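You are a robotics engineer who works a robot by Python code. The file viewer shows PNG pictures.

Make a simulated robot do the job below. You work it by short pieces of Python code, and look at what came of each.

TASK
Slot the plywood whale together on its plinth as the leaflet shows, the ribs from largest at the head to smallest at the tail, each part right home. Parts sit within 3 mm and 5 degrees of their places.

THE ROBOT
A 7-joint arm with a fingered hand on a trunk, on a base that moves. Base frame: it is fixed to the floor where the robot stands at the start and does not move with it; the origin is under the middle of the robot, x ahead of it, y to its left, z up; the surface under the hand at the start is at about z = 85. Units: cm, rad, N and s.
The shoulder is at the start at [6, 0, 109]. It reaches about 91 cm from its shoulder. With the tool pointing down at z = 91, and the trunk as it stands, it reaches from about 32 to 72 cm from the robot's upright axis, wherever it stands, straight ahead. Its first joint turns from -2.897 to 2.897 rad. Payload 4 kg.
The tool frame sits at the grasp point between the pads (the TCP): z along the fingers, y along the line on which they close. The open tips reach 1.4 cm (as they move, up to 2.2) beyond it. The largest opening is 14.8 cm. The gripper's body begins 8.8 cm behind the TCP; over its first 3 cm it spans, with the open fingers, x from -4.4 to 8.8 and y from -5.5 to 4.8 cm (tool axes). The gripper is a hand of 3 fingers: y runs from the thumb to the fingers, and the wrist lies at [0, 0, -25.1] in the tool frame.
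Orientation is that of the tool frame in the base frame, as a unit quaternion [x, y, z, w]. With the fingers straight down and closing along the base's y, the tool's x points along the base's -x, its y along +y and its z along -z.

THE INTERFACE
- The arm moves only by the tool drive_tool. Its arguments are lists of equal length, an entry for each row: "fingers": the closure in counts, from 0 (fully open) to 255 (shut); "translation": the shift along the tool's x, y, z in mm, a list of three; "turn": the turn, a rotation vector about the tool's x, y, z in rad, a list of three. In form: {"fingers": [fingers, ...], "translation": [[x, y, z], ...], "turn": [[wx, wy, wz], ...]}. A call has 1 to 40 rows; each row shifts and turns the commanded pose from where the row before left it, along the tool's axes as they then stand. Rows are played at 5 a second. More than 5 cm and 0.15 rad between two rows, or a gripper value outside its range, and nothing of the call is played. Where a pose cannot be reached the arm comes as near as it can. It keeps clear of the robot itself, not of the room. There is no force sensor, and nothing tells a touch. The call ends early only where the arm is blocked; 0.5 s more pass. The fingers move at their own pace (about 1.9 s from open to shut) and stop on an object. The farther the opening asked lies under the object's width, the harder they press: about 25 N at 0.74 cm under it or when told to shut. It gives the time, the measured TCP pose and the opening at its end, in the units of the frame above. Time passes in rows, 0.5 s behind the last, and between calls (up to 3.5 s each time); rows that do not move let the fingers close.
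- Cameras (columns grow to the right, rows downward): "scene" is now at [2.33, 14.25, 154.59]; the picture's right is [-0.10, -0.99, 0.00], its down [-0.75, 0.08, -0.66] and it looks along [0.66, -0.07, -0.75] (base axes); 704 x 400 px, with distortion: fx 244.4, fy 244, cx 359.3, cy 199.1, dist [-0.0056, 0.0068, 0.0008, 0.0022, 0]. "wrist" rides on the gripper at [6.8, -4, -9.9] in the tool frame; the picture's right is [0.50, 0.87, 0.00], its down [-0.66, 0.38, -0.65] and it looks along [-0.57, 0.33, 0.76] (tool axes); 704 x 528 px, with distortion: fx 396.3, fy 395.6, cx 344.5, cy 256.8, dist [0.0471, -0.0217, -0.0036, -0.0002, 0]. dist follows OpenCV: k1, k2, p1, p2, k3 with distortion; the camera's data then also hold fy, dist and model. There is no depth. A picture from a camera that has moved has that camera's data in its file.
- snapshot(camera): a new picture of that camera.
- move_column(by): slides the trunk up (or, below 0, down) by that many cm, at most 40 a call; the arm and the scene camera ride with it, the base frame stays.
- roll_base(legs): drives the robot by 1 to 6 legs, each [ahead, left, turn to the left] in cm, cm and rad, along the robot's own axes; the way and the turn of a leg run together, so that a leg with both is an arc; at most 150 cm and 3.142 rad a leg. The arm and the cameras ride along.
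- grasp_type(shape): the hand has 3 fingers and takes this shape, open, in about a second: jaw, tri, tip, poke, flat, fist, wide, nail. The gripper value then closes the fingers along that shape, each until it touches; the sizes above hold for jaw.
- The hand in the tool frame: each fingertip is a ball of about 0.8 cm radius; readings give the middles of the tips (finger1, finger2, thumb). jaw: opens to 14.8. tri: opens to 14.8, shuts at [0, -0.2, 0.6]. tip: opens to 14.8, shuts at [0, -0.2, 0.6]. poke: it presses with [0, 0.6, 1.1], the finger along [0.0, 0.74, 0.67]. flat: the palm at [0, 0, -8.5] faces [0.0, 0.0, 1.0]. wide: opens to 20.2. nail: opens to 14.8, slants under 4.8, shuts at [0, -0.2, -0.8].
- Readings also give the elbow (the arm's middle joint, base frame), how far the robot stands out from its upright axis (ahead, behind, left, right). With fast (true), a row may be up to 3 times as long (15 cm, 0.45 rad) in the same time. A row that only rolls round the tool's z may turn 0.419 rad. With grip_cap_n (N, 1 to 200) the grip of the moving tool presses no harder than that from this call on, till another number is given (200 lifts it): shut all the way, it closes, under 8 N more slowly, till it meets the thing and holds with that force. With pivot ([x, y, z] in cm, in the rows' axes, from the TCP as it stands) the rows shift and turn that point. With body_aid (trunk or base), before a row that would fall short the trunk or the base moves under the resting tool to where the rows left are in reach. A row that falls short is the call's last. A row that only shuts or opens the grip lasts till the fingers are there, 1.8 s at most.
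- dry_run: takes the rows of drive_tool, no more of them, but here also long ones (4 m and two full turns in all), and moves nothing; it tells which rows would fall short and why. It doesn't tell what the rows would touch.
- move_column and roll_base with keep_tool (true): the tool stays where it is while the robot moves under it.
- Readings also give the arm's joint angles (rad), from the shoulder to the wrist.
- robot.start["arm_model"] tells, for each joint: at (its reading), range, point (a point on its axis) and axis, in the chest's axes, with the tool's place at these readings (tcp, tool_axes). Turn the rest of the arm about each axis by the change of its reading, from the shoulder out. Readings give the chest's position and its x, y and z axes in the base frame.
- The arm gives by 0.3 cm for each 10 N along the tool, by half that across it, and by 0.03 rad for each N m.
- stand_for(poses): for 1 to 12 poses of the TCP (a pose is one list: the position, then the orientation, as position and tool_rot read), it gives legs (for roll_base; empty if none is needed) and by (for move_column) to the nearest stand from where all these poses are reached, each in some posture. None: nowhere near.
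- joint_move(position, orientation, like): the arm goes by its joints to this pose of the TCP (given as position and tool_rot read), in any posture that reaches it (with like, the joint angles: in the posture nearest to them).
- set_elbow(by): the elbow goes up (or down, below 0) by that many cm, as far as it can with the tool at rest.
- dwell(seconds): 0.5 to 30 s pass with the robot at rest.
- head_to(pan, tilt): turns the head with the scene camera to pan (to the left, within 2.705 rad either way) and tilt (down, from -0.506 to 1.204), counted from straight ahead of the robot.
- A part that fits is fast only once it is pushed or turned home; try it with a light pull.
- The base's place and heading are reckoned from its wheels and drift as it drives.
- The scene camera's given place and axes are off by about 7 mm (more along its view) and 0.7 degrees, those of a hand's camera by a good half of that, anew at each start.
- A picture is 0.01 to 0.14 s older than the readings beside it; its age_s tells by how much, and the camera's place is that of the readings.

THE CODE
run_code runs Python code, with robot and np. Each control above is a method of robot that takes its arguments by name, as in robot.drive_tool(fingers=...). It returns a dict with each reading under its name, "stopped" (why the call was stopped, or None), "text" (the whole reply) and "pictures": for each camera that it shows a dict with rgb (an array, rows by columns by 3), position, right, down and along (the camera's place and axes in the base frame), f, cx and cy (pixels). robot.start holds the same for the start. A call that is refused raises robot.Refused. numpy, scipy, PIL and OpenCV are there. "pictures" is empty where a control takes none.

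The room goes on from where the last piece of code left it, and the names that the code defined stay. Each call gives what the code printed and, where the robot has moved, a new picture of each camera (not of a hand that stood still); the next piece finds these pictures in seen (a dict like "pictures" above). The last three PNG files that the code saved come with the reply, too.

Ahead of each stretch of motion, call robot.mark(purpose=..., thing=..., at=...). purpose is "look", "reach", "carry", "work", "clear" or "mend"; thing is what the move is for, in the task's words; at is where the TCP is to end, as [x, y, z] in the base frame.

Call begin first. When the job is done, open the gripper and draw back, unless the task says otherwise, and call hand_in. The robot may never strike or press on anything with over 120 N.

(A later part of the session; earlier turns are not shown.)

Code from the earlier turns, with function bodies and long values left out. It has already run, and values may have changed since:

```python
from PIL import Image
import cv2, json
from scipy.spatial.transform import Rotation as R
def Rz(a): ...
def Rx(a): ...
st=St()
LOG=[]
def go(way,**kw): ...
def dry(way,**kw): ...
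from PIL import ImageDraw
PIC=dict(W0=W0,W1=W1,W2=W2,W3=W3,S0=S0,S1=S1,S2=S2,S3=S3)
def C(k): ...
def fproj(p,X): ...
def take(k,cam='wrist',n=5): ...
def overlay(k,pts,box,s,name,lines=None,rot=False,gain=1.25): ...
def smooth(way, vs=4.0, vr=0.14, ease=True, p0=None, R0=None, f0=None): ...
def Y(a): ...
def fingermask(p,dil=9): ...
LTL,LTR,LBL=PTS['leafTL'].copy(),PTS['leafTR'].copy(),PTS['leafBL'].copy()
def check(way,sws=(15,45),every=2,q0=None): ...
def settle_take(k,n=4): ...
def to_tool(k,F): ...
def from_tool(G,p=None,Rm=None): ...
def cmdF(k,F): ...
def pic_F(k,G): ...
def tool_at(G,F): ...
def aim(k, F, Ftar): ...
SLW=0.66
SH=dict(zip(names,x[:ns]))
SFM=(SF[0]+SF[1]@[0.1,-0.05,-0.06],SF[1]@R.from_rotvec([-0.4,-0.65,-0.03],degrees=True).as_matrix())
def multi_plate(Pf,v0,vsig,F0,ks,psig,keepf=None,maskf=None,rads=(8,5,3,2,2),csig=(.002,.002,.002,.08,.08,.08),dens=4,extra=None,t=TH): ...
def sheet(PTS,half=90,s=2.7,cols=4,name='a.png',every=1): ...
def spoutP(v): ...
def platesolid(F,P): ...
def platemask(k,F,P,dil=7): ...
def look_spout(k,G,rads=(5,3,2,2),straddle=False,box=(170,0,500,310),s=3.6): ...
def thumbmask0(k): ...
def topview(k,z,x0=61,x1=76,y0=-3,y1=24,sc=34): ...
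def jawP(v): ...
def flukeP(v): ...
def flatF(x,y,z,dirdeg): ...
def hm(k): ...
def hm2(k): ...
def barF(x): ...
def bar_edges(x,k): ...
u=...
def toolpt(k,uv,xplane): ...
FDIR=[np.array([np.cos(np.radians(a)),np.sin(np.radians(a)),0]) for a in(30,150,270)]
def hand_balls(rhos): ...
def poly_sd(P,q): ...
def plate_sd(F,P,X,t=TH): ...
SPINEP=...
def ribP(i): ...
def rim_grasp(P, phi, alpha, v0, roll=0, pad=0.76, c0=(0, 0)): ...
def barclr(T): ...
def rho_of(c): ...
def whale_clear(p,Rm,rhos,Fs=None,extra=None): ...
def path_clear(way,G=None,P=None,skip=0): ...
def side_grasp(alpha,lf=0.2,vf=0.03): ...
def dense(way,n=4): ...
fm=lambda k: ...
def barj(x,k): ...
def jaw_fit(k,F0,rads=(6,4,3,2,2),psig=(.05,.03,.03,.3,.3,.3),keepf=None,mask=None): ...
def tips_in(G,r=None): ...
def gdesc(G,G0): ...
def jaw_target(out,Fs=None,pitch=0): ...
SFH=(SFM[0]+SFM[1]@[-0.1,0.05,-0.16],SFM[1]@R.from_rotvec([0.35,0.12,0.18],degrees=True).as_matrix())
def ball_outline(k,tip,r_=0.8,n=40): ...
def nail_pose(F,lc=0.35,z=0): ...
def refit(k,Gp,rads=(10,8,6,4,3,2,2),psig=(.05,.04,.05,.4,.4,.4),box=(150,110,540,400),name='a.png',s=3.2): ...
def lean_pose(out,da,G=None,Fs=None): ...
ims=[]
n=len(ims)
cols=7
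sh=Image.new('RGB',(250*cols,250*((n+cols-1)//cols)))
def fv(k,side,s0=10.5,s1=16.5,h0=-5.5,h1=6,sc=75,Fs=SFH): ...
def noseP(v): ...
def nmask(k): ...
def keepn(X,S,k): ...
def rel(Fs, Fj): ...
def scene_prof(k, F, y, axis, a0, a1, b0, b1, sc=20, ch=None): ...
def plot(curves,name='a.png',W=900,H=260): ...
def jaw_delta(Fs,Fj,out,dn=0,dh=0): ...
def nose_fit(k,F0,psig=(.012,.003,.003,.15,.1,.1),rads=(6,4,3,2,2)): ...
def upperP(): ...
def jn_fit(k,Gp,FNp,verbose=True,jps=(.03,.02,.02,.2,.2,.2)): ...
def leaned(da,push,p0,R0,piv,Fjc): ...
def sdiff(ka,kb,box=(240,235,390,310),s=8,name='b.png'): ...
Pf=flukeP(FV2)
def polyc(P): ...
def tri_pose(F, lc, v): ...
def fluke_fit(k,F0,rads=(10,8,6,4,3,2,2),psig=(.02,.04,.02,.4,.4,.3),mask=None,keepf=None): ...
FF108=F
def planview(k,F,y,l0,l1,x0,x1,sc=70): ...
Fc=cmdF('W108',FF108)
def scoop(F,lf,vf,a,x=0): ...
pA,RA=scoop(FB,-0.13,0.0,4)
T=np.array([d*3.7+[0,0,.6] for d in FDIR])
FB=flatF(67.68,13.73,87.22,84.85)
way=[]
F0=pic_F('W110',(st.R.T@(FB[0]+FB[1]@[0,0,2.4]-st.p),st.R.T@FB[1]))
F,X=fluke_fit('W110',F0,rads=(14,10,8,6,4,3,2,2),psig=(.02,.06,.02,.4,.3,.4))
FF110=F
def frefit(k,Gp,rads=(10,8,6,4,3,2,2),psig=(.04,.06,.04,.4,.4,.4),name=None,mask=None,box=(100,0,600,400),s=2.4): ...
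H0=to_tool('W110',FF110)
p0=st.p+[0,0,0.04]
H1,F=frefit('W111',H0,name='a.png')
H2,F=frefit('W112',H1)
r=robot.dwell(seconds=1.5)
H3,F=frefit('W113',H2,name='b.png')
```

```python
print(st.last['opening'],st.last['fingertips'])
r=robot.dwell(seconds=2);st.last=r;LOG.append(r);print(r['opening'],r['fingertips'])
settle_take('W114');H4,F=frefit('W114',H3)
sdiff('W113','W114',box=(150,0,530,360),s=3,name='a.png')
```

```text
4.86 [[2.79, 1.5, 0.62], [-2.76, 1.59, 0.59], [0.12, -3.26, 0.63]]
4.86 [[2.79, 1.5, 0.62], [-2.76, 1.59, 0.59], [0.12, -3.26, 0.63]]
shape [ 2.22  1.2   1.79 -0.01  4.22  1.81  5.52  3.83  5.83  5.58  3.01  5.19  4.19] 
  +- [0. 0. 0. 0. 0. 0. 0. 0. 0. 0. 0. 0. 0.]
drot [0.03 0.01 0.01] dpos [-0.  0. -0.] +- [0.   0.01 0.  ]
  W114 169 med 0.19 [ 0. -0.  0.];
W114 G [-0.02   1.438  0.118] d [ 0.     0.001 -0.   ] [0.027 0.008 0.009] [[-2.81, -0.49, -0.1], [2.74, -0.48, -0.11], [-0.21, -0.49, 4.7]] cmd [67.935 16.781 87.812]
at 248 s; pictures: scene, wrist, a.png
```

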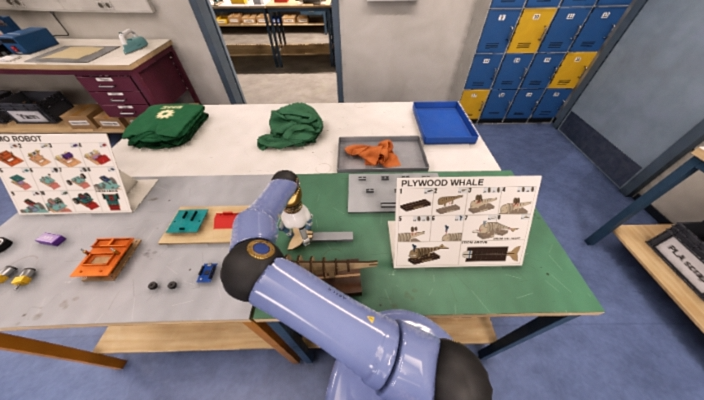

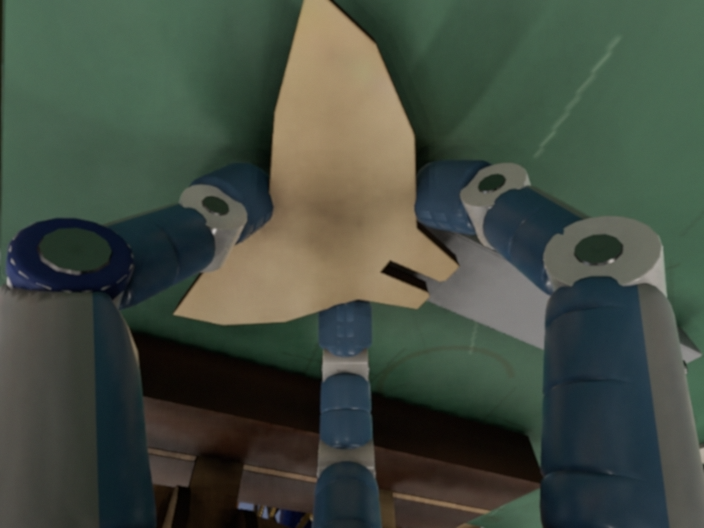

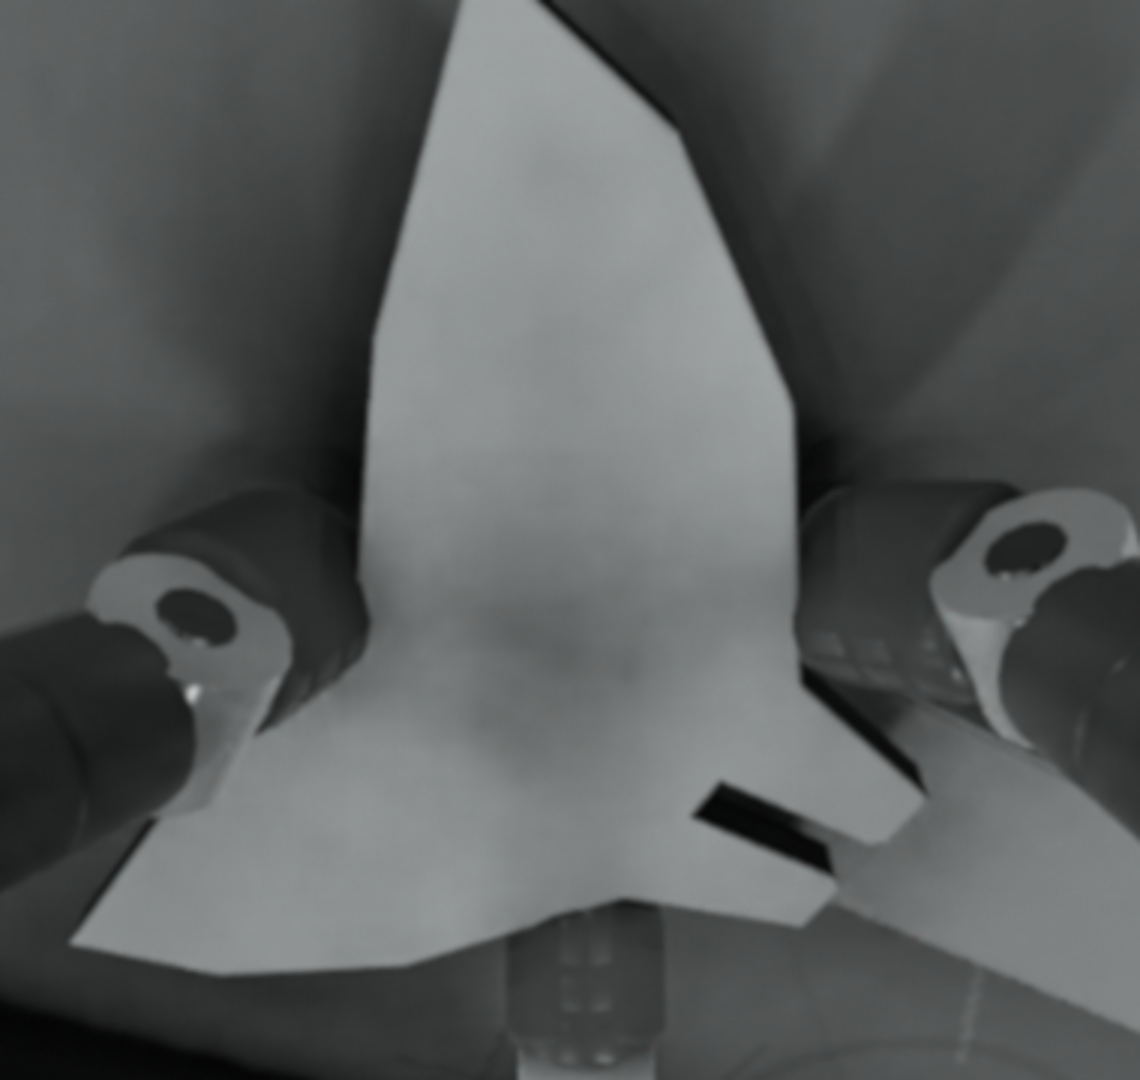

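```python
GF=H4
def fluke_target(out,Fs=None):
    Fs=SFM if Fs is None else Fs;Rf=np.c_[-Fs[1][:,1],Fs[1][:,2],-Fs[1][:,0]]
    return Fs[0]+Fs[1]@[SH['ts']-out,0,SH['th']],Rf
hp,hR=tool_at(GF,fluke_target(5.3));print(hp,np.degrees(R.from_matrix(hR@Y(0).T).as_rotvec()),np.degrees(R.from_matrix(SFM[1].T@SFH[1]).as_rotvec()))
gp,gR=st.p.copy(),st.R.copy()
way=smooth([(gp+[0,-.3,2.6],Rz(5)@gR,190),((67,13,96),Rz(50)@gR,190),((61,4,102),Rz(105)@gR,190),((53.5,-6,102),Rz(155)@gR,190),(hp+[0,-.1,3.2],hR,190),(hp+[0,0,0],hR,190)],vs=2.8,vr=0.135)
print(len(way))
w2=[(w[0],w[1],172) for w in way]
path_clear(w2,GF,Pf)
Pd=np.vstack([Pf+(np.roll(Pf,-1,0)-Pf)*u for u in(0,.33,.66)])
for w in w2: print(np.round(w[0],1),whale_clear(w[0],w[1],3.2,extra=platesolid(from_tool(GF,w[0],w[1]),Pd)))
dry(way);check(way)
```

```text
[50.718 -9.798 94.987] [ 0.441 -0.173 -2.399] [0.35 0.12 0.18]
27
{'spout': (9.74, 'f3.1', 6), 'spine': (0.62, 'part', 26), 'ribs': (4.43, 'part', 15), 'table': (2.53, 'f1.0', 0), 'leaf': (1.42, 'part', 26)}
[68.1 18.1 89.3] {'spout': (9.87, 'cam'), 'spine': (9.93, 'f2.1'), 'ribs': (6.49, 'f2.1'), 'table': (2.53, 'f1.0'), 'leaf': (26.38, 'palm')}
[68.1 17.6 91.4] {'spout': (9.76, 'palm'), 'spine': (9.94, 'part'), 'ribs': (6.61, 'part'), 'table': (4.69, 'f1.0'), 'leaf': (25.72, 'f2.1')}
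[68.  16.9 92.7] {'spout': (9.96, 'palm'), 'spine': (9.47, 'part'), 'ribs': (5.73, 'part'), 'table': (5.91, 'f1.0'), 'leaf': (24.46, 'f2.1')}
[67.8 16.2 93.5] {'spout': (10.43, 'palm'), 'spine': (9.06, 'part'), 'ribs': (5.33, 'part'), 'table': (6.77, 'f1.0'), 'leaf': (23.2, 'f2.1')}
[67.6 15.3 94.2] {'spout': (10.51, 'f3.2'), 'spine': (8.73, 'part'), 'ribs': (5.27, 'part'), 'table': (7.47, 'f1.0'), 'leaf': (21.96, 'f2.1')}
[67.4 14.4 94.9] {'spout': (10.0, 'f3.1'), 'spine': (8.49, 'part'), 'ribs': (5.23, 'part'), 'table': (8.12, 'f1.0'), 'leaf': (20.74, 'f2.1')}
[67.1 13.5 95.6] {'spout': (9.75, 'f3.1'), 'spine': (8.34, 'part'), 'ribs': (5.35, 'part'), 'table': (8.85, 'f1.0'), 'leaf': (19.54, 'f2.1')}
[66.8 12.4 96.5] {'spout': (9.83, 'f3.1'), 'spine': (8.23, 'part'), 'ribs': (5.67, 'part'), 'table': (9.77, 'f1.0'), 'leaf': (18.34, 'f2.1')}
[66.2 11.3 97.6] {'spout': (10.27, 'f3.1'), 'spine': (8.04, 'part'), 'ribs': (5.84, 'part'), 'table': (10.82, 'f1.0'), 'leaf': (17.15, 'f2.1')}
[65.5 10.2 98.6] {'spout': (10.22, 'cam'), 'spine': (7.81, 'part'), 'ribs': (6.41, 'part'), 'table': (11.9, 'f1.0'), 'leaf': (16.0, 'f2.1')}
[64.7  9.  99.7] {'spout': (10.01, 'cam'), 'spine': (7.74, 'part'), 'ribs': (6.69, 'part'), 'table': (12.92, 'f1.0'), 'leaf': (14.91, 'f2.1')}
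[ 63.8   7.8 100.6] {'spout': (10.21, 'cam'), 'spine': (7.89, 'part'), 'ribs': (6.91, 'part'), 'table': (13.85, 'f1.0'), 'leaf': (13.87, 'f2.1')}
[ 62.8   6.5 101.4] {'spout': (10.95, 'cam'), 'spine': (7.58, 'part'), 'ribs': (6.08, 'part'), 'table': (14.6, 'f1.0'), 'leaf': (12.89, 'f2.1')}
[ 61.8   5.1 101.9] {'spout': (12.17, 'cam'), 'spine': (6.26, 'part'), 'ribs': (5.46, 'part'), 'table': (15.11, 'f1.0'), 'leaf': (11.93, 'part')}
[ 60.8   3.7 102. ] {'spout': (13.75, 'cam'), 'spine': (5.16, 'part'), 'ribs': (4.71, 'part'), 'table': (15.25, 'f1.0'), 'leaf': (10.25, 'part')}
[ 59.7   2.2 102. ] {'spout': (15.63, 'cam'), 'spine': (4.4, 'part'), 'ribs': (4.43, 'part'), 'table': (15.25, 'f1.0'), 'leaf': (8.66, 'part')}
[ 58.5   0.6 102. ] {'spout': (16.87, 'f1.1'), 'spine': (4.24, 'part'), 'ribs': (4.5, 'part'), 'table': (15.25, 'f1.0'), 'leaf': (7.27, 'part')}
[ 57.3  -1.  102. ] {'spout': (18.06, 'f1.1'), 'spine': (4.53, 'part'), 'ribs': (4.65, 'part'), 'table': (15.25, 'f1.0'), 'leaf': (6.17, 'part')}
[ 56.1  -2.5 102. ] {'spout': (19.56, 'f1.1'), 'spine': (4.8, 'part'), 'ribs': (5.25, 'part'), 'table': (15.25, 'f1.0'), 'leaf': (5.42, 'part')}
[ 55.  -4. 102.] {'spout': (21.25, 'f1.1'), 'spine': (4.67, 'f1.0'), 'ribs': (5.42, 'f1.0'), 'table': (15.25, 'f1.0'), 'leaf': (4.99, 'part')}
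[ 53.9  -5.4 102. ] {'spout': (23.02, 'f1.1'), 'spine': (4.37, 'f1.0'), 'ribs': (6.11, 'f1.0'), 'table': (15.25, 'f1.0'), 'leaf': (4.81, 'part')}
[ 53.   -6.7 101.9] {'spout': (24.68, 'f1.1'), 'spine': (4.25, 'f1.0'), 'ribs': (7.12, 'f1.0'), 'table': (15.15, 'f3.0'), 'leaf': (4.75, 'part')}
[ 52.2  -7.8 101.4] {'spout': (26.26, 'f1.1'), 'spine': (3.8, 'f1.0'), 'ribs': (7.73, 'part'), 'table': (14.65, 'f3.0'), 'leaf': (4.58, 'part')}
[ 51.5  -8.8 100.6] {'spout': (27.88, 'f1.1'), 'spine': (3.4, 'f1.0'), 'ribs': (8.25, 'part'), 'table': (13.82, 'f3.0'), 'leaf': (4.18, 'part')}
[50.8 -9.8 99. ] {'spout': (29.1, 'palm'), 'spine': (2.48, 'part'), 'ribs': (8.88, 'part'), 'table': (12.27, 'f3.0'), 'leaf': (3.44, 'part')}
[50.7 -9.9 96.3] {'spout': (29.08, 'palm'), 'spine': (0.68, 'part'), 'ribs': (8.86, 'part'), 'table': (9.57, 'f3.0'), 'leaf': (2.1, 'part')}
[50.7 -9.8 95. ] {'spout': (29.01, 'palm'), 'spine': (0.62, 'part'), 'ribs': (8.8, 'part'), 'table': (8.21, 'f3.0'), 'leaf': (1.42, 'part')}
27 rows: every row is in reach
fingertips at the last pose, as now bent (base frame): [[48.0, -8.2, 94.4], [53.5, -8.3, 94.5], [50.6, -13.1, 94.4]]
sw 15 arm clr 15.9 hand clr 4.7 ikerr 0.00 maxreach 55.4 q [-0.762  0.353 -0.833  2.405  0.525  0.553 -2.025]
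sw 45 arm clr 15.9 hand clr 4.7 ikerr 0.00 maxreach 55.4 q [-1.156  0.79  -1.385  2.405  1.086  0.92  -2.536]
at 248 s; pictures: scene, wrist
```

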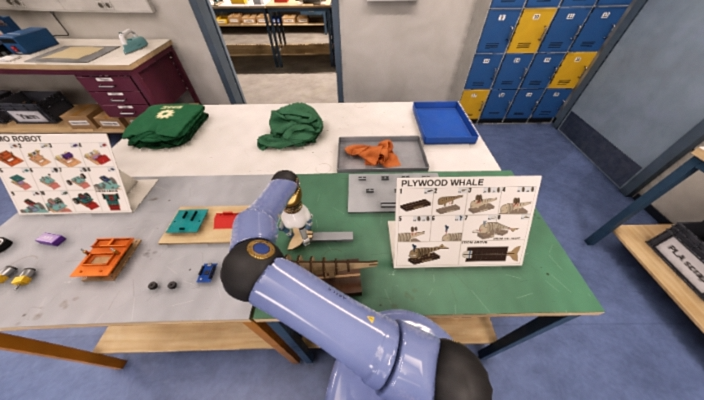

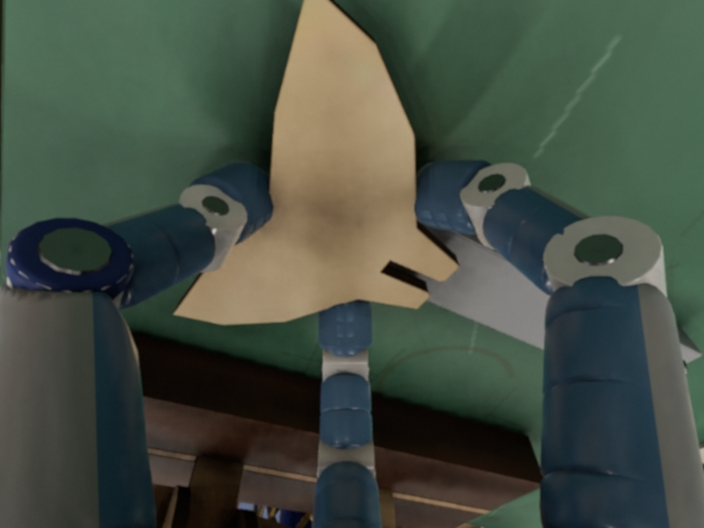

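```python
way=smooth([(gp+[0,-.3,2.6],Rz(5)@gR,190),((67,13,96),Rz(50)@gR,190),((61,4,101.7),Rz(105)@gR,190),((53.5,-6,101.5),Rz(157)@gR,190),(hp+[0.1,0.1,3.6],hR,190),(hp+[0,0,2.2],hR,190)],vs=2.8,vr=0.135)
print(len(way));path_clear([(w[0],w[1],172) for w in way],GF,Pf)
robot.mark(purpose='carry',thing='fluke',at=tool_at(GF,fluke_target(0))[0].round(1).tolist())
r=go(way)
settle_take('W115');take('S115','scene',n=12)
H5,Ff115=frefit('W115',GF,name=None)
Xs=platesolid(SFM,SPINEP)
overlay('W115',np.vstack([Xs,platesolid(Ff115,Pf)]),(0,0,704,528),1.8,'a.png')
c=fproj(C('S115'),[hp])[0];print(c)
overlay('S115',[],(int(c[0])-70,int(c[1])-50,int(c[0])+50,int(c[1])+40),9,'b.png')
```

```text
26
{'spout': (9.73, 'f3.1', 6), 'spine': (0.83, 'part', 25), 'ribs': (4.05, 'part', 15), 'table': (2.55, 'f1.0', 0), 'leaf': (2.53, 'part', 25)}
t 253.3 stopped None pos [50.6, -9.75, 97.31] err [-0.118  0.048  0.123] roterr deg [-0.437  0.182 -0.121] open 4.89
  q [-0.84, 0.284, -0.904, 2.391, 0.4, 0.611, -1.904] elbow [30.24, -3.28, 146.82] base [14.51, -10.31, 0.002] chest [14.42, -10.12, 115.16] tips [[2.79, 1.5, 0.62], [-2.77, 1.51, 0.52], [0.12, -3.26, 0.63]]
shape [ 2.22  1.2   1.79 -0.01  4.22  1.81  5.52  3.83  5.83  5.58  3.01  5.19  4.19] 
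  +- [0. 0. 0. 0. 0. 0. 0. 0. 0. 0. 0. 0. 0.]
drot [ 0.17 -0.31 -1.07] dpos [0.03 0.03 0.01] +- [0.   0.01 0.  ]
  W115 167 med 0.21 [ 0. -0.  0.];
W115 G [-0.051  1.432  0.086] d [-0.032 -0.006 -0.032] [ 0.174 -0.31  -1.072] [[-2.83, -0.58, -0.09], [2.73, -0.39, -0.05], [-0.21, -0.52, 4.69]] cmd [50.829 -8.369 97.113]
[391.636 261.091]
at 253 s; pictures: scene, wrist, a.png, b.png
```

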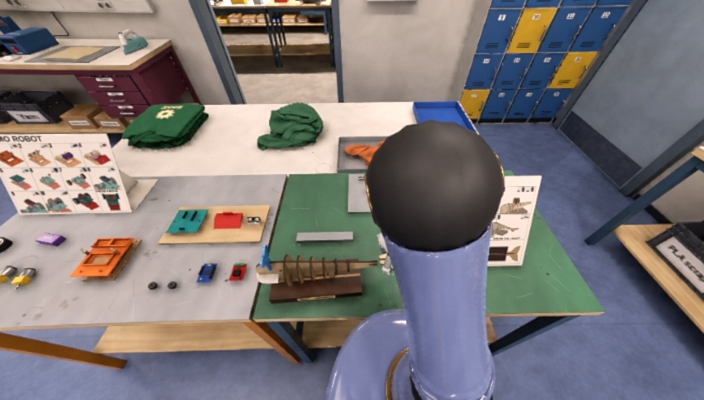

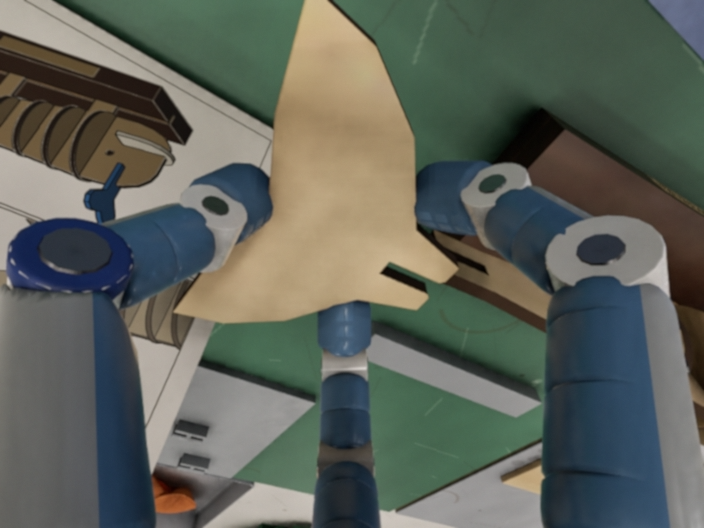

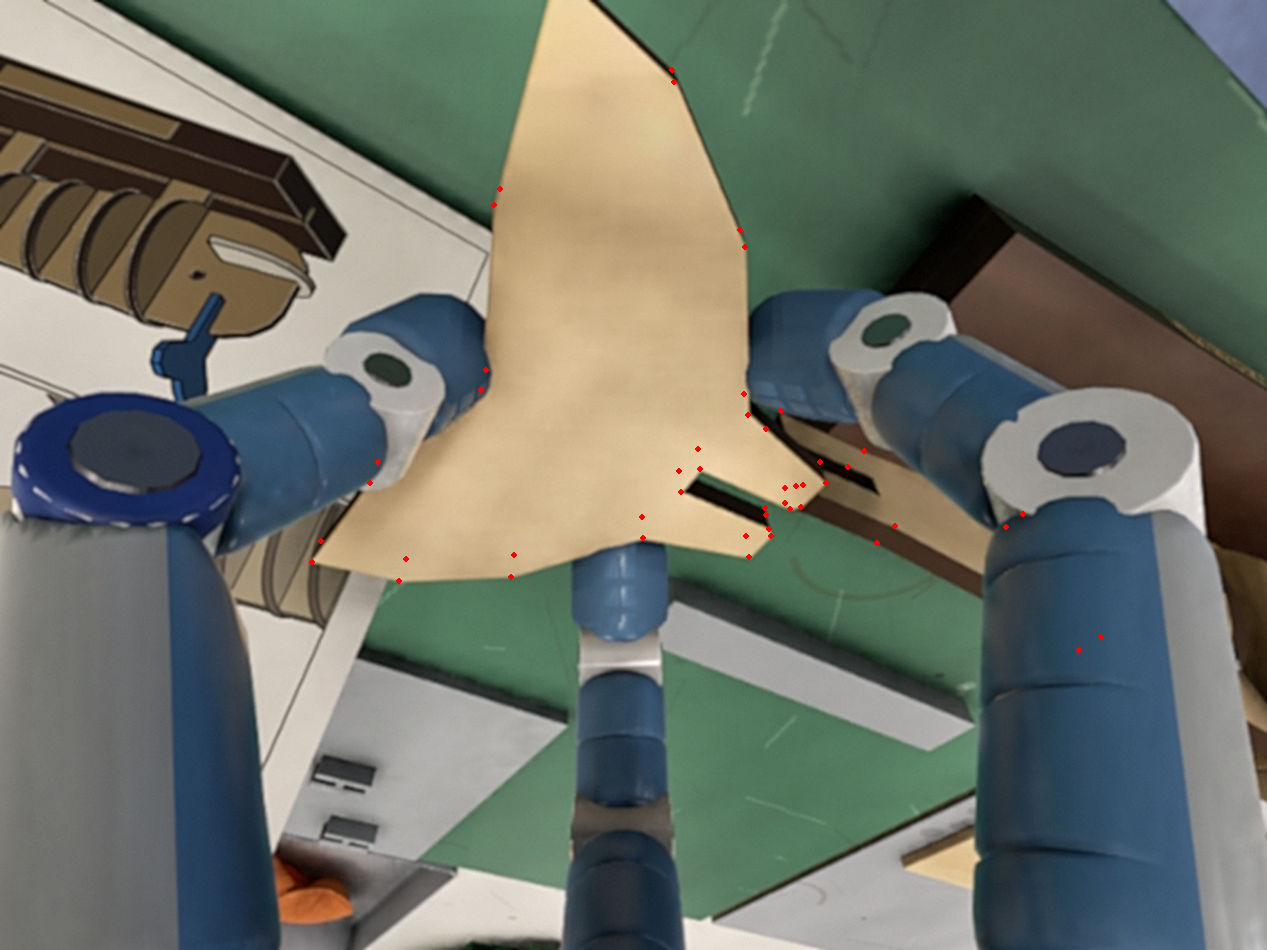

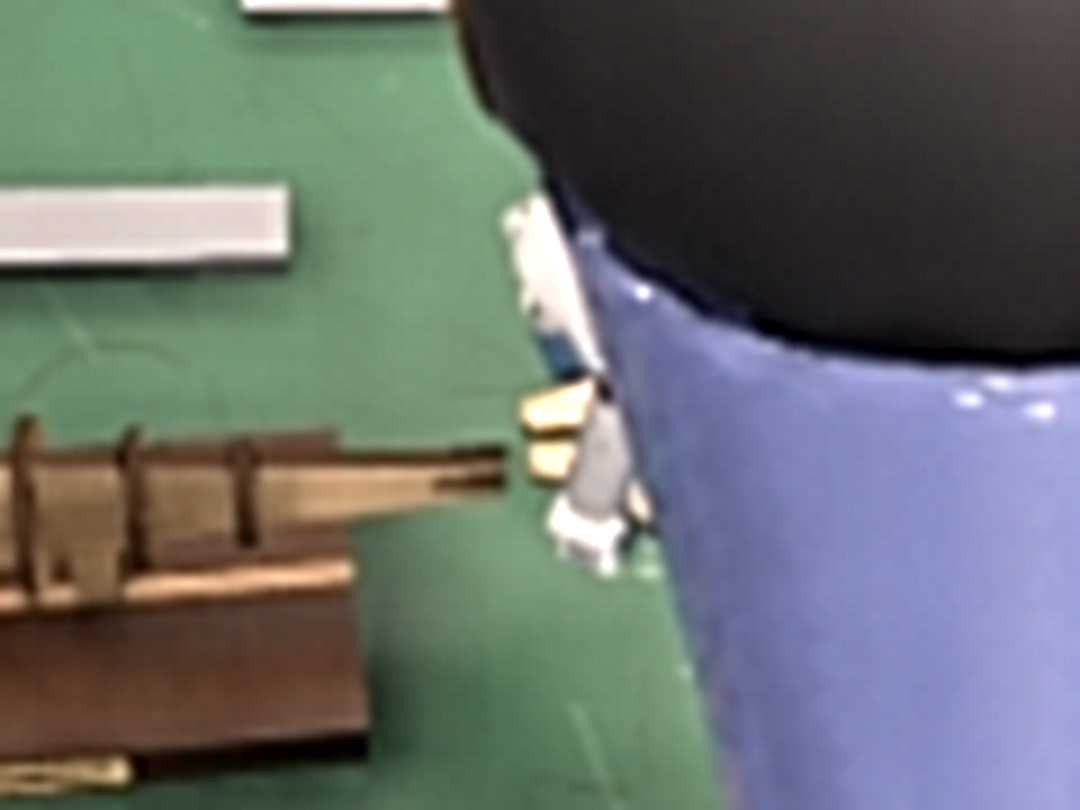

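```python
Xn=SFM[0]+SFM[1]@[-17.0,0,0.2]
ks=[]
for k in PIC:
    if k[0]!='W' or int(k[1:])<8: continue
    c=C(k);d=(Xn-c['position'])@c['along']
    if d<3: continue
    q=fproj(c,[Xn])[0]
    if 20<q[0]<684 and 20<q[1]<508: ks.append((k,round(d,1),np.round(q).tolist(),np.round(SFM[1].T@(c['position']-Xn),1).tolist()))
print([(a[0],a[3]) for a in ks])
ims=[]
for k,d,q,_ in ks:
    h=int(400*4.5/d);bx=(int(q[0])-h,int(q[1])-h,int(q[0])+h,int(q[1])+h)
    im=Image.fromarray(C(k)['rgb']).crop(bx).resize((250,250),Image.LANCZOS);ImageDraw.Draw(im).text((3,3),k,fill='yellow');ims.append(im)
n=len(ims);cols=7;sh=Image.new('RGB',(250*cols,250*((n+cols-1)//cols)))
for i,im in enumerate(ims): sh.paste(im,(250*(i%cols),250*(i//cols)))
sh.save('a.png')
u=np.linspace(0,1,30)[:,None]
print(LTL,LTR,LBL)
overlay('W115',[],(0,0,704,528),1.5,'b.png',lines=[LBL+(LTL-LBL)*u*.8,LBL+(LTR-LTL)*u*.5])
Image.fromarray(fv('W115',1,-20,-10,-3,3.5,110,SFM)).save('c.png')
```

```text
Traceback (most recent call last):
  File "code219", line 5, in <module>
    if k[0]!='W' or int(k[1:])<8: continue
                    ~~~^^^^^^^
ValueError: invalid literal for int() with base 10: '30a'
at 253 s; pictures: none, as the robot has not moved
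```

```python
import re
ks=[]
for k in PIC:
    if k[0]!='W' or int(re.sub(r'\D','',k))<8: continue
    c=C(k);d=(Xn-c['position'])@c['along']
    if d<3: continue
    q=fproj(c,[Xn])[0]
    if 20<q[0]<684 and 20<q[1]<508: ks.append((k,round(d,1),np.round(q).tolist(),np.round(SFM[1].T@(c['position']-Xn),1).tolist()))
print([(a[0],a[3]) for a in ks])
ims=[]
for k,d,q,_ in ks:
    h=int(400*4.5/d);bx=(int(q[0])-h,int(q[1])-h,int(q[0])+h,int(q[1])+h)
    im=Image.fromarray(C(k)['rgb']).crop(bx).resize((250,250),Image.LANCZOS);ImageDraw.Draw(im).text((3,3),k,fill='yellow');ims.append(im)
n=len(ims);cols=7;sh=Image.new('RGB',(250*cols,250*((n+cols-1)//cols)))
for i,im in enumerate(ims): sh.paste(im,(250*(i%cols),250*(i//cols)))
sh.save('a.png')
u=np.linspace(0,1,30)[:,None]
print(LTL,LTR,LBL)
overlay('W115',[],(0,0,704,528),1.5,'b.png',lines=[LBL+(LTL-LBL)*u*.7,LBL+(LTR-LTL)*u*.4])
Image.fromarray(fv('W115',1,-20,-10,-3,3.5,110,SFM)).save('c.png')
```

```text
[('W10', [10.1, -2.8, 14.1]), ('W11', [9.9, -2.8, 13.4]), ('W58', [6.4, 7.4, 15.2]), ('W59', [6.2, 7.3, 14.1]), ('W60', [6.2, 7.3, 14.1]), ('W63', [3.6, 8.2, 15.8]), ('W64', [3.5, 8.8, 13.2]), ('W65', [3.7, 8.6, 12.9]), ('W66', [3.6, 8.7, 12.7]), ('W115', [-9.9, 7.2, 12.5])]
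[ 68.329 -13.168 111.836] [ 64.214 -55.188 111.784] [ 53.143 -11.728  85.648]
at 253 s; pictures: a.png, b.png, c.png
```

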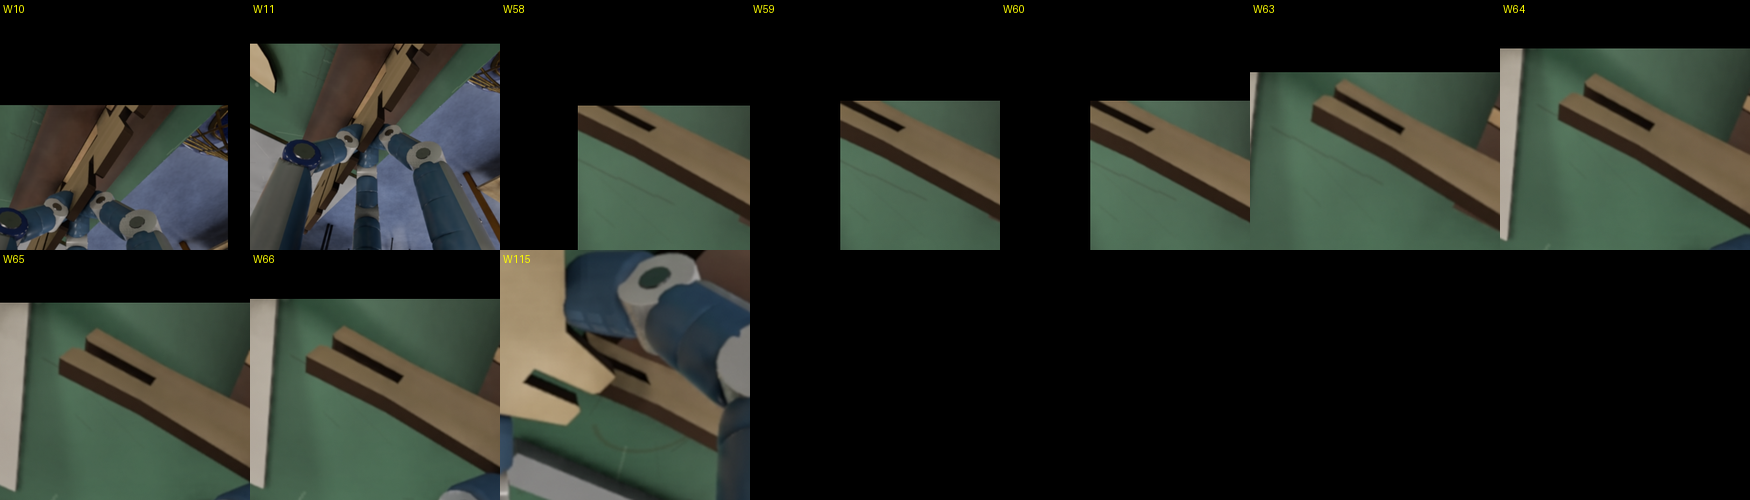

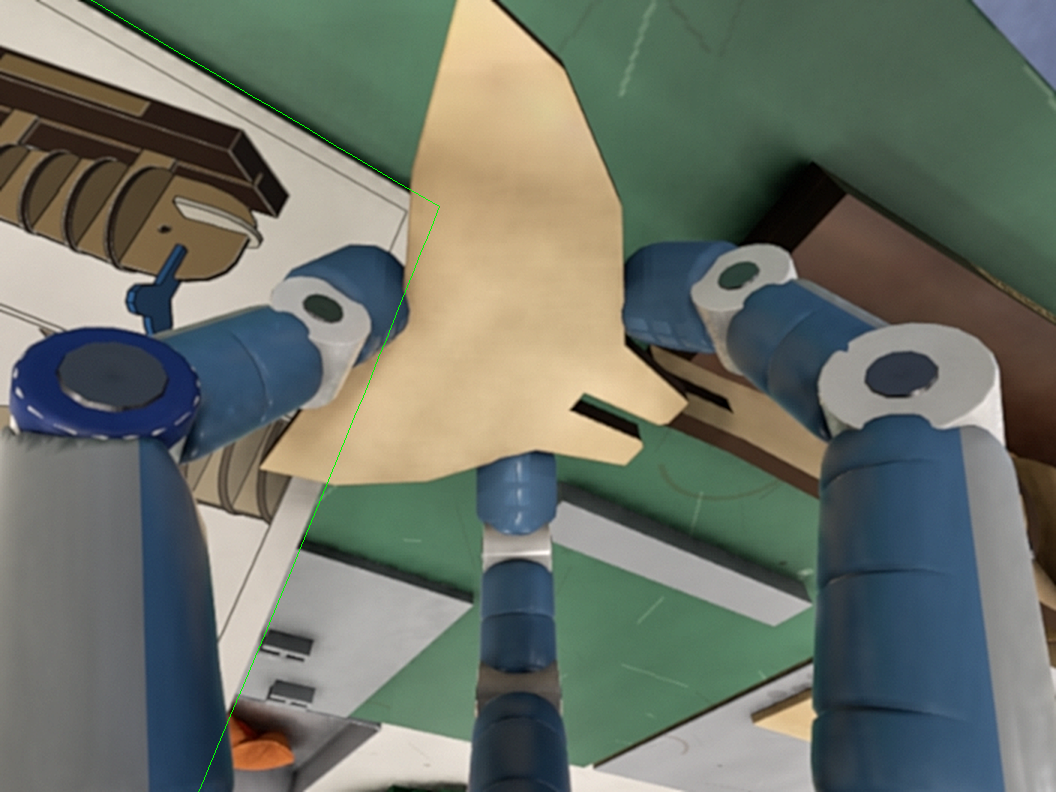

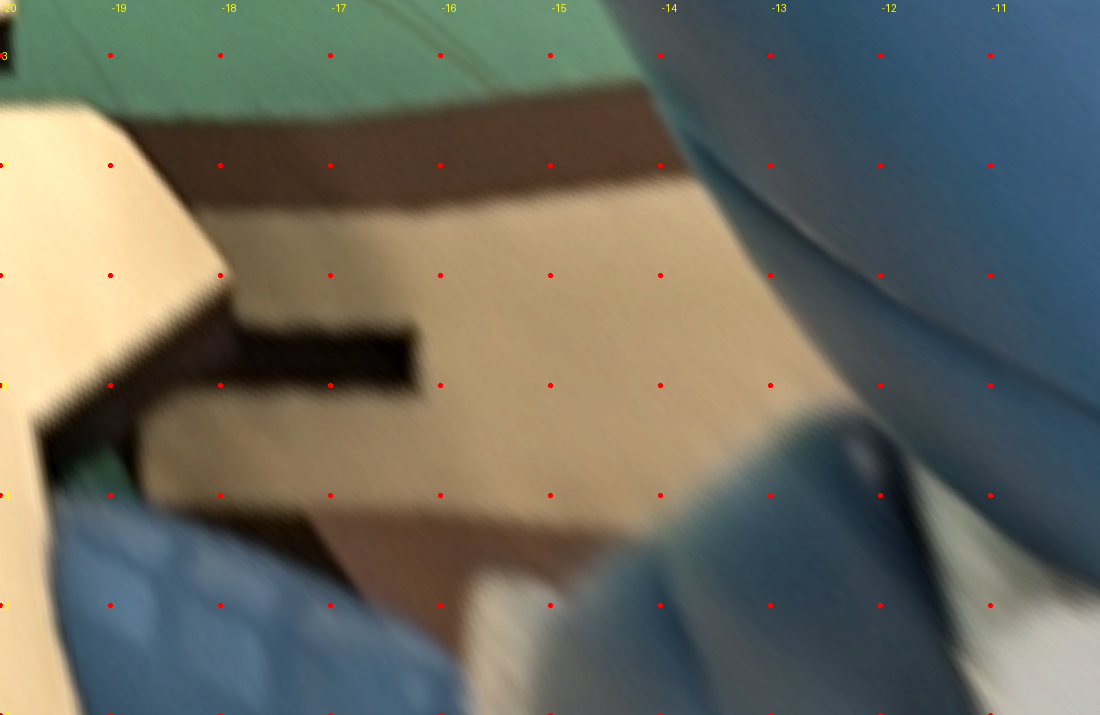

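```python
def tailP(v):
    ts,th,te,hb,ht,sb,st_,hb2,ht2=v;w=SLW/2;c=.15
    return np.array([(te,hb),(sb,hb),(-10.6,hb2),(-10.6,ht2),(st_,ht),(te,ht),(te,th+w+c),(te+c,th+w),(ts,th+w),(ts,th-w),(te+c,th-w),(te,th-w-c)])
TV0=np.array([SH['ts'],SH['th'],-18.65,-1.15,1.5,-16.1,-16.1,-1.81,2.2])
FFl_={'W115':Ff115}
def tmask(k):
    m=fingermask(PIC[k],7)
    if k in FFl_: m=m|platemask(k,FFl_[k],Pf,5)|polymask_px([(452,165),(530,165),(600,215),(704,215),(704,528),(545,528),(540,300),(478,245)])
    return m
def polymask_px(pts):
    m=np.zeros((528,704),np.uint8);cv2.fillPoly(m,[np.array(pts,np.int32)],1);return m>0
keept=lambda X,S,k:(S[:,1]!=2)&(X[:,0]<-11.2)
kst=['W59','W63','W64','W65','W66','W115']
vs=np.full(9,.2);vs[:2]=.001
TV,FT,PTS,FKt=multi_plate(tailP,TV0,vs,SFM,kst,(.015,.003,.003,.2,.2,.2),keepf=keept,maskf=tmask,rads=(6,4,3,2,2),csig=(.002,.002,.002,.09,.09,.09),dens=6)
def frel(Fs,Ff):
    o=Fs[1].T@(Ff[0]-Fs[0]);Rf=np.c_[-Fs[1][:,1],Fs[1][:,2],-Fs[1][:,0]]
    leg=Fs[1].T@(Ff[0]+Ff[1]@[0,0,-2.22]-Fs[0]);f=lambda a:round(float(a),2)
    return dict(out=f(SH['ts']-o[0]),n=f(o[1]),dh=f(o[2]-SH['th']),leg_n=f(leg[1]),leg_dh=f(leg[2]-SH['th']),pyr=np.round(R.from_matrix(Rf.T@Ff[1]).as_rotvec(degrees=True),2).tolist())
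print(frel(FKt['W115'],Ff115),frel(SFM,Ff115))
sheet(PTS,half=90,s=3,cols=3)
```

```text
shape [-16.17   0.18 -18.66  -1.12   1.49 -16.16 -16.17  -1.7    2.29] 
  +- [0.   0.   0.01 0.01 0.01 0.07 0.03 0.02 0.02]
drot [-0.05  0.46  0.11] dpos [ 0.03  0.1  -0.06] +- [0.04 0.05 0.06]
  W59 133 med 0.08 [ 0.02 -0.05 -0.09];  W63 180 med 0.05 [0.01 0.05 0.07];  W64 180 med 0.06 [-0.08  0.02 -0.01];  W65 178 med 0.05 [ 0.02  0.08 -0.02];  W66 174 med 0.06 [-0.02  0.01 -0.02];  W115 96 med 0.06 [ 0.02 -0.09  0.05];
{'out': 5.23, 'n': 0.11, 'dh': 2.08, 'leg_n': 0.09, 'leg_dh': 2.1, 'pyr': [0.35, -0.51, -1.38]} {'out': 5.28, 'n': 0.14, 'dh': 2.24, 'leg_n': 0.13, 'leg_dh': 2.24, 'pyr': [-0.13, -0.43, -1.37]}
at 253 s; pictures: a.png
```

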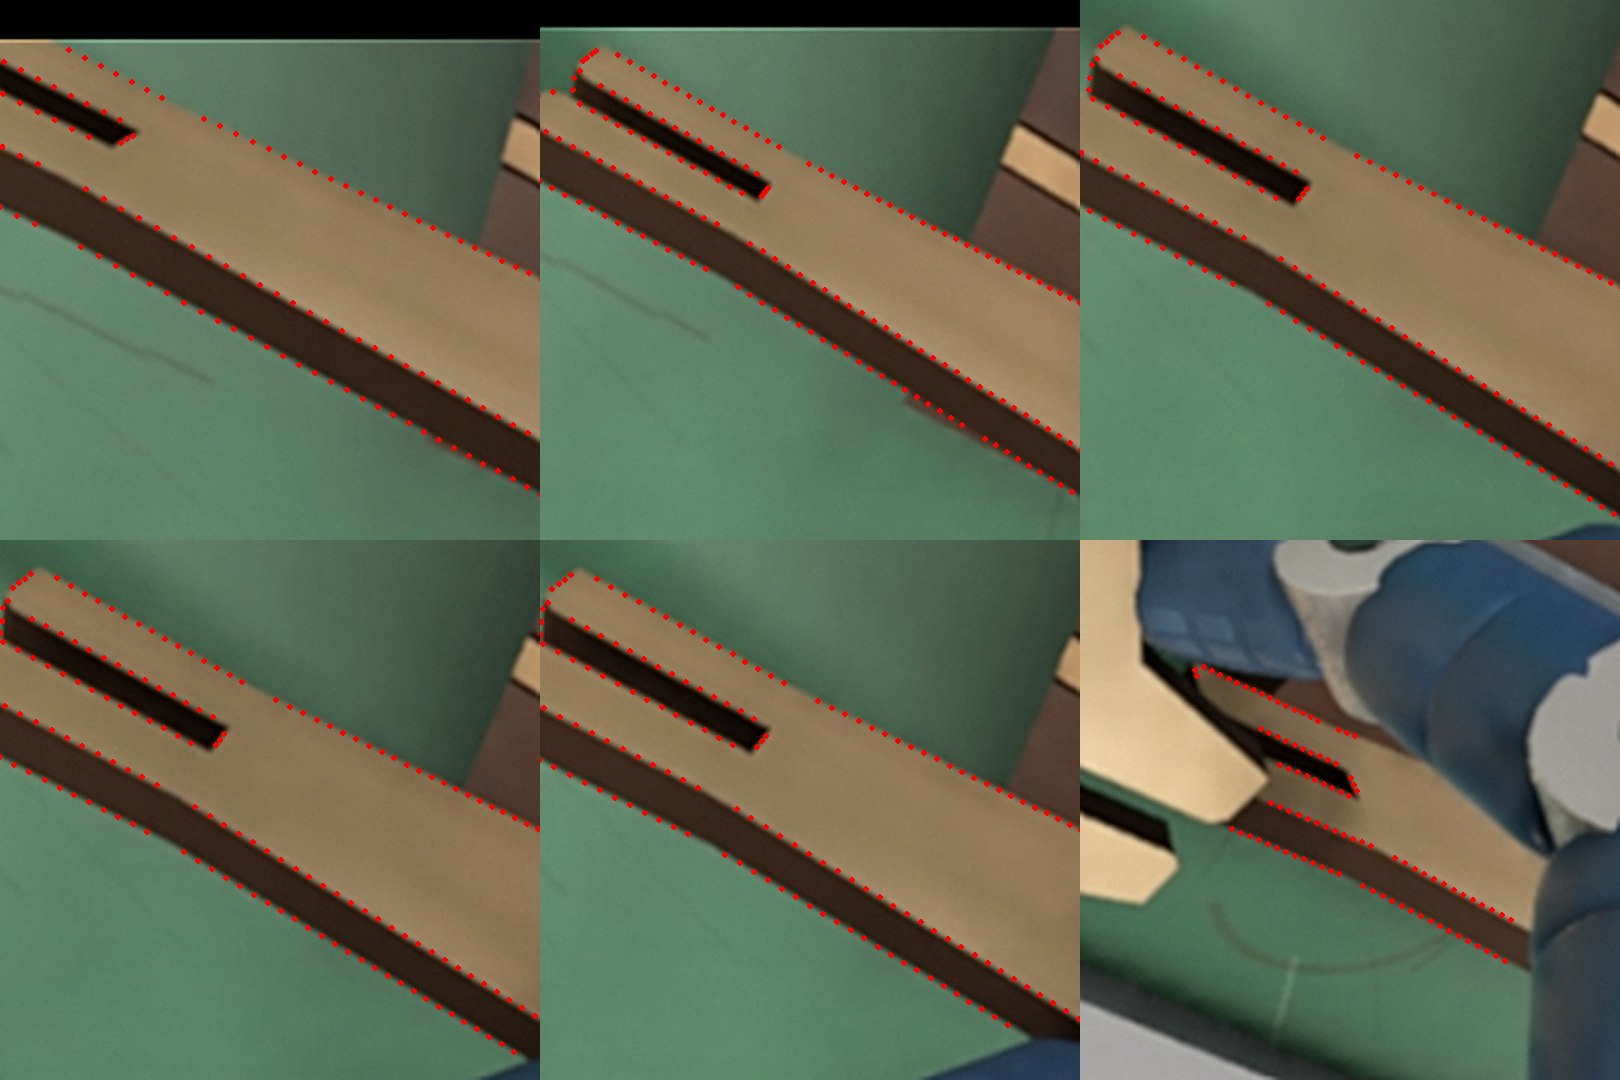

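```python
FT115=FKt['W115']
Ftar=fluke_target(5.12,FT115);Ftar=(Ftar[0],Ftar[1]@Rx(0.2))
tp,tR=aim('W115',Ff115,Ftar);print(tp-st.p,np.degrees(R.from_matrix(tR@st.R.T).as_rotvec()))
d=tp-st.p
way=[(st.p+d*[.5,0,.25],R.from_rotvec(R.from_matrix(tR@st.R.T).as_rotvec()*.5).as_matrix()@st.R,190,2),(st.p+d*[1,.2,.62],tR,190,2),(st.p+d*[1,.6,.9],tR,190,2),(tp,tR,190,2)]
r=go(way)
settle_take('W116');take('S116','scene',n=12)
def tail_fit(k,F0,psig=(.01,.003,.003,.15,.12,.12),rads=(6,4,3,2,2),keepf=keept,maskf=tmask):
    v,F,PTS,FK=multi_plate(tailP,TV,np.full(9,.001),F0,[k],psig,keepf=keepf,maskf=maskf,rads=rads,csig=[1e-4]*6,dens=7);return F,PTS[k]
H6,Ff116=frefit('W116',H5);FFl_['W116']=Ff116
FT116,X=tail_fit('W116',FT115);print(frel(FT116,Ff116))
overlay('W116',X,(340,200,600,400),5,'a.png')
c=fproj(C('S116'),[hp])[0]
overlay('S116',[],(int(c[0])-45,int(c[1])-20,int(c[0])+15,int(c[1])+22),18,'b.png')
```

```text
[ 0.148  0.125 -2.078] [-0.191 -1.382  0.494]
t 254.4 stopped None pos [50.77, -9.58, 95.1] err [-0.096  0.094 -0.008] roterr deg [-0.161  0.07  -0.165] open 4.89
  q [-0.763, 0.33, -0.817, 2.419, 0.499, 0.518, -1.997] elbow [31.9, -2.62, 146.18] base [14.51, -10.31, 0.002] chest [14.43, -10.1, 115.16] tips [[2.79, 1.5, 0.62], [-2.77, 1.51, 0.52], [0.12, -3.26, 0.63]]
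shape [ 2.22  1.2   1.79 -0.01  4.22  1.81  5.52  3.83  5.83  5.58  3.01  5.19  4.19] 
  +- [0. 0. 0. 0. 0. 0. 0. 0. 0. 0. 0. 0. 0.]
drot [-0.11 -0.04 -0.05] dpos [0. 0. 0.] +- [0.   0.01 0.  ]
  W116 167 med 0.18 [ 0. -0.  0.];
W116 G [-0.052  1.428  0.083] d [-0.001 -0.004 -0.003] [-0.113 -0.04  -0.049] [[-2.83, -0.58, -0.09], [2.73, -0.39, -0.06], [-0.2, -0.53, 4.69]] cmd [50.967 -8.248 95.034]
shape [-16.17   0.18 -18.66  -1.12   1.49 -16.16 -16.17  -1.7    2.29] 
  +- [0. 0. 0. 0. 0. 0. 0. 0. 0.]
drot [-0.   -0.06 -0.03] dpos [-0.08 -0.03 -0.02] +- [0.04 0.04 0.05]
  W116 131 med 0.06 [ 0. -0. -0.];
{'out': 5.09, 'n': -0.15, 'dh': 0.05, 'leg_n': -0.15, 'leg_dh': 0.05, 'pyr': [0.11, -0.21, 0.11]}
at 254 s; pictures: scene, wrist, a.png, b.png
```

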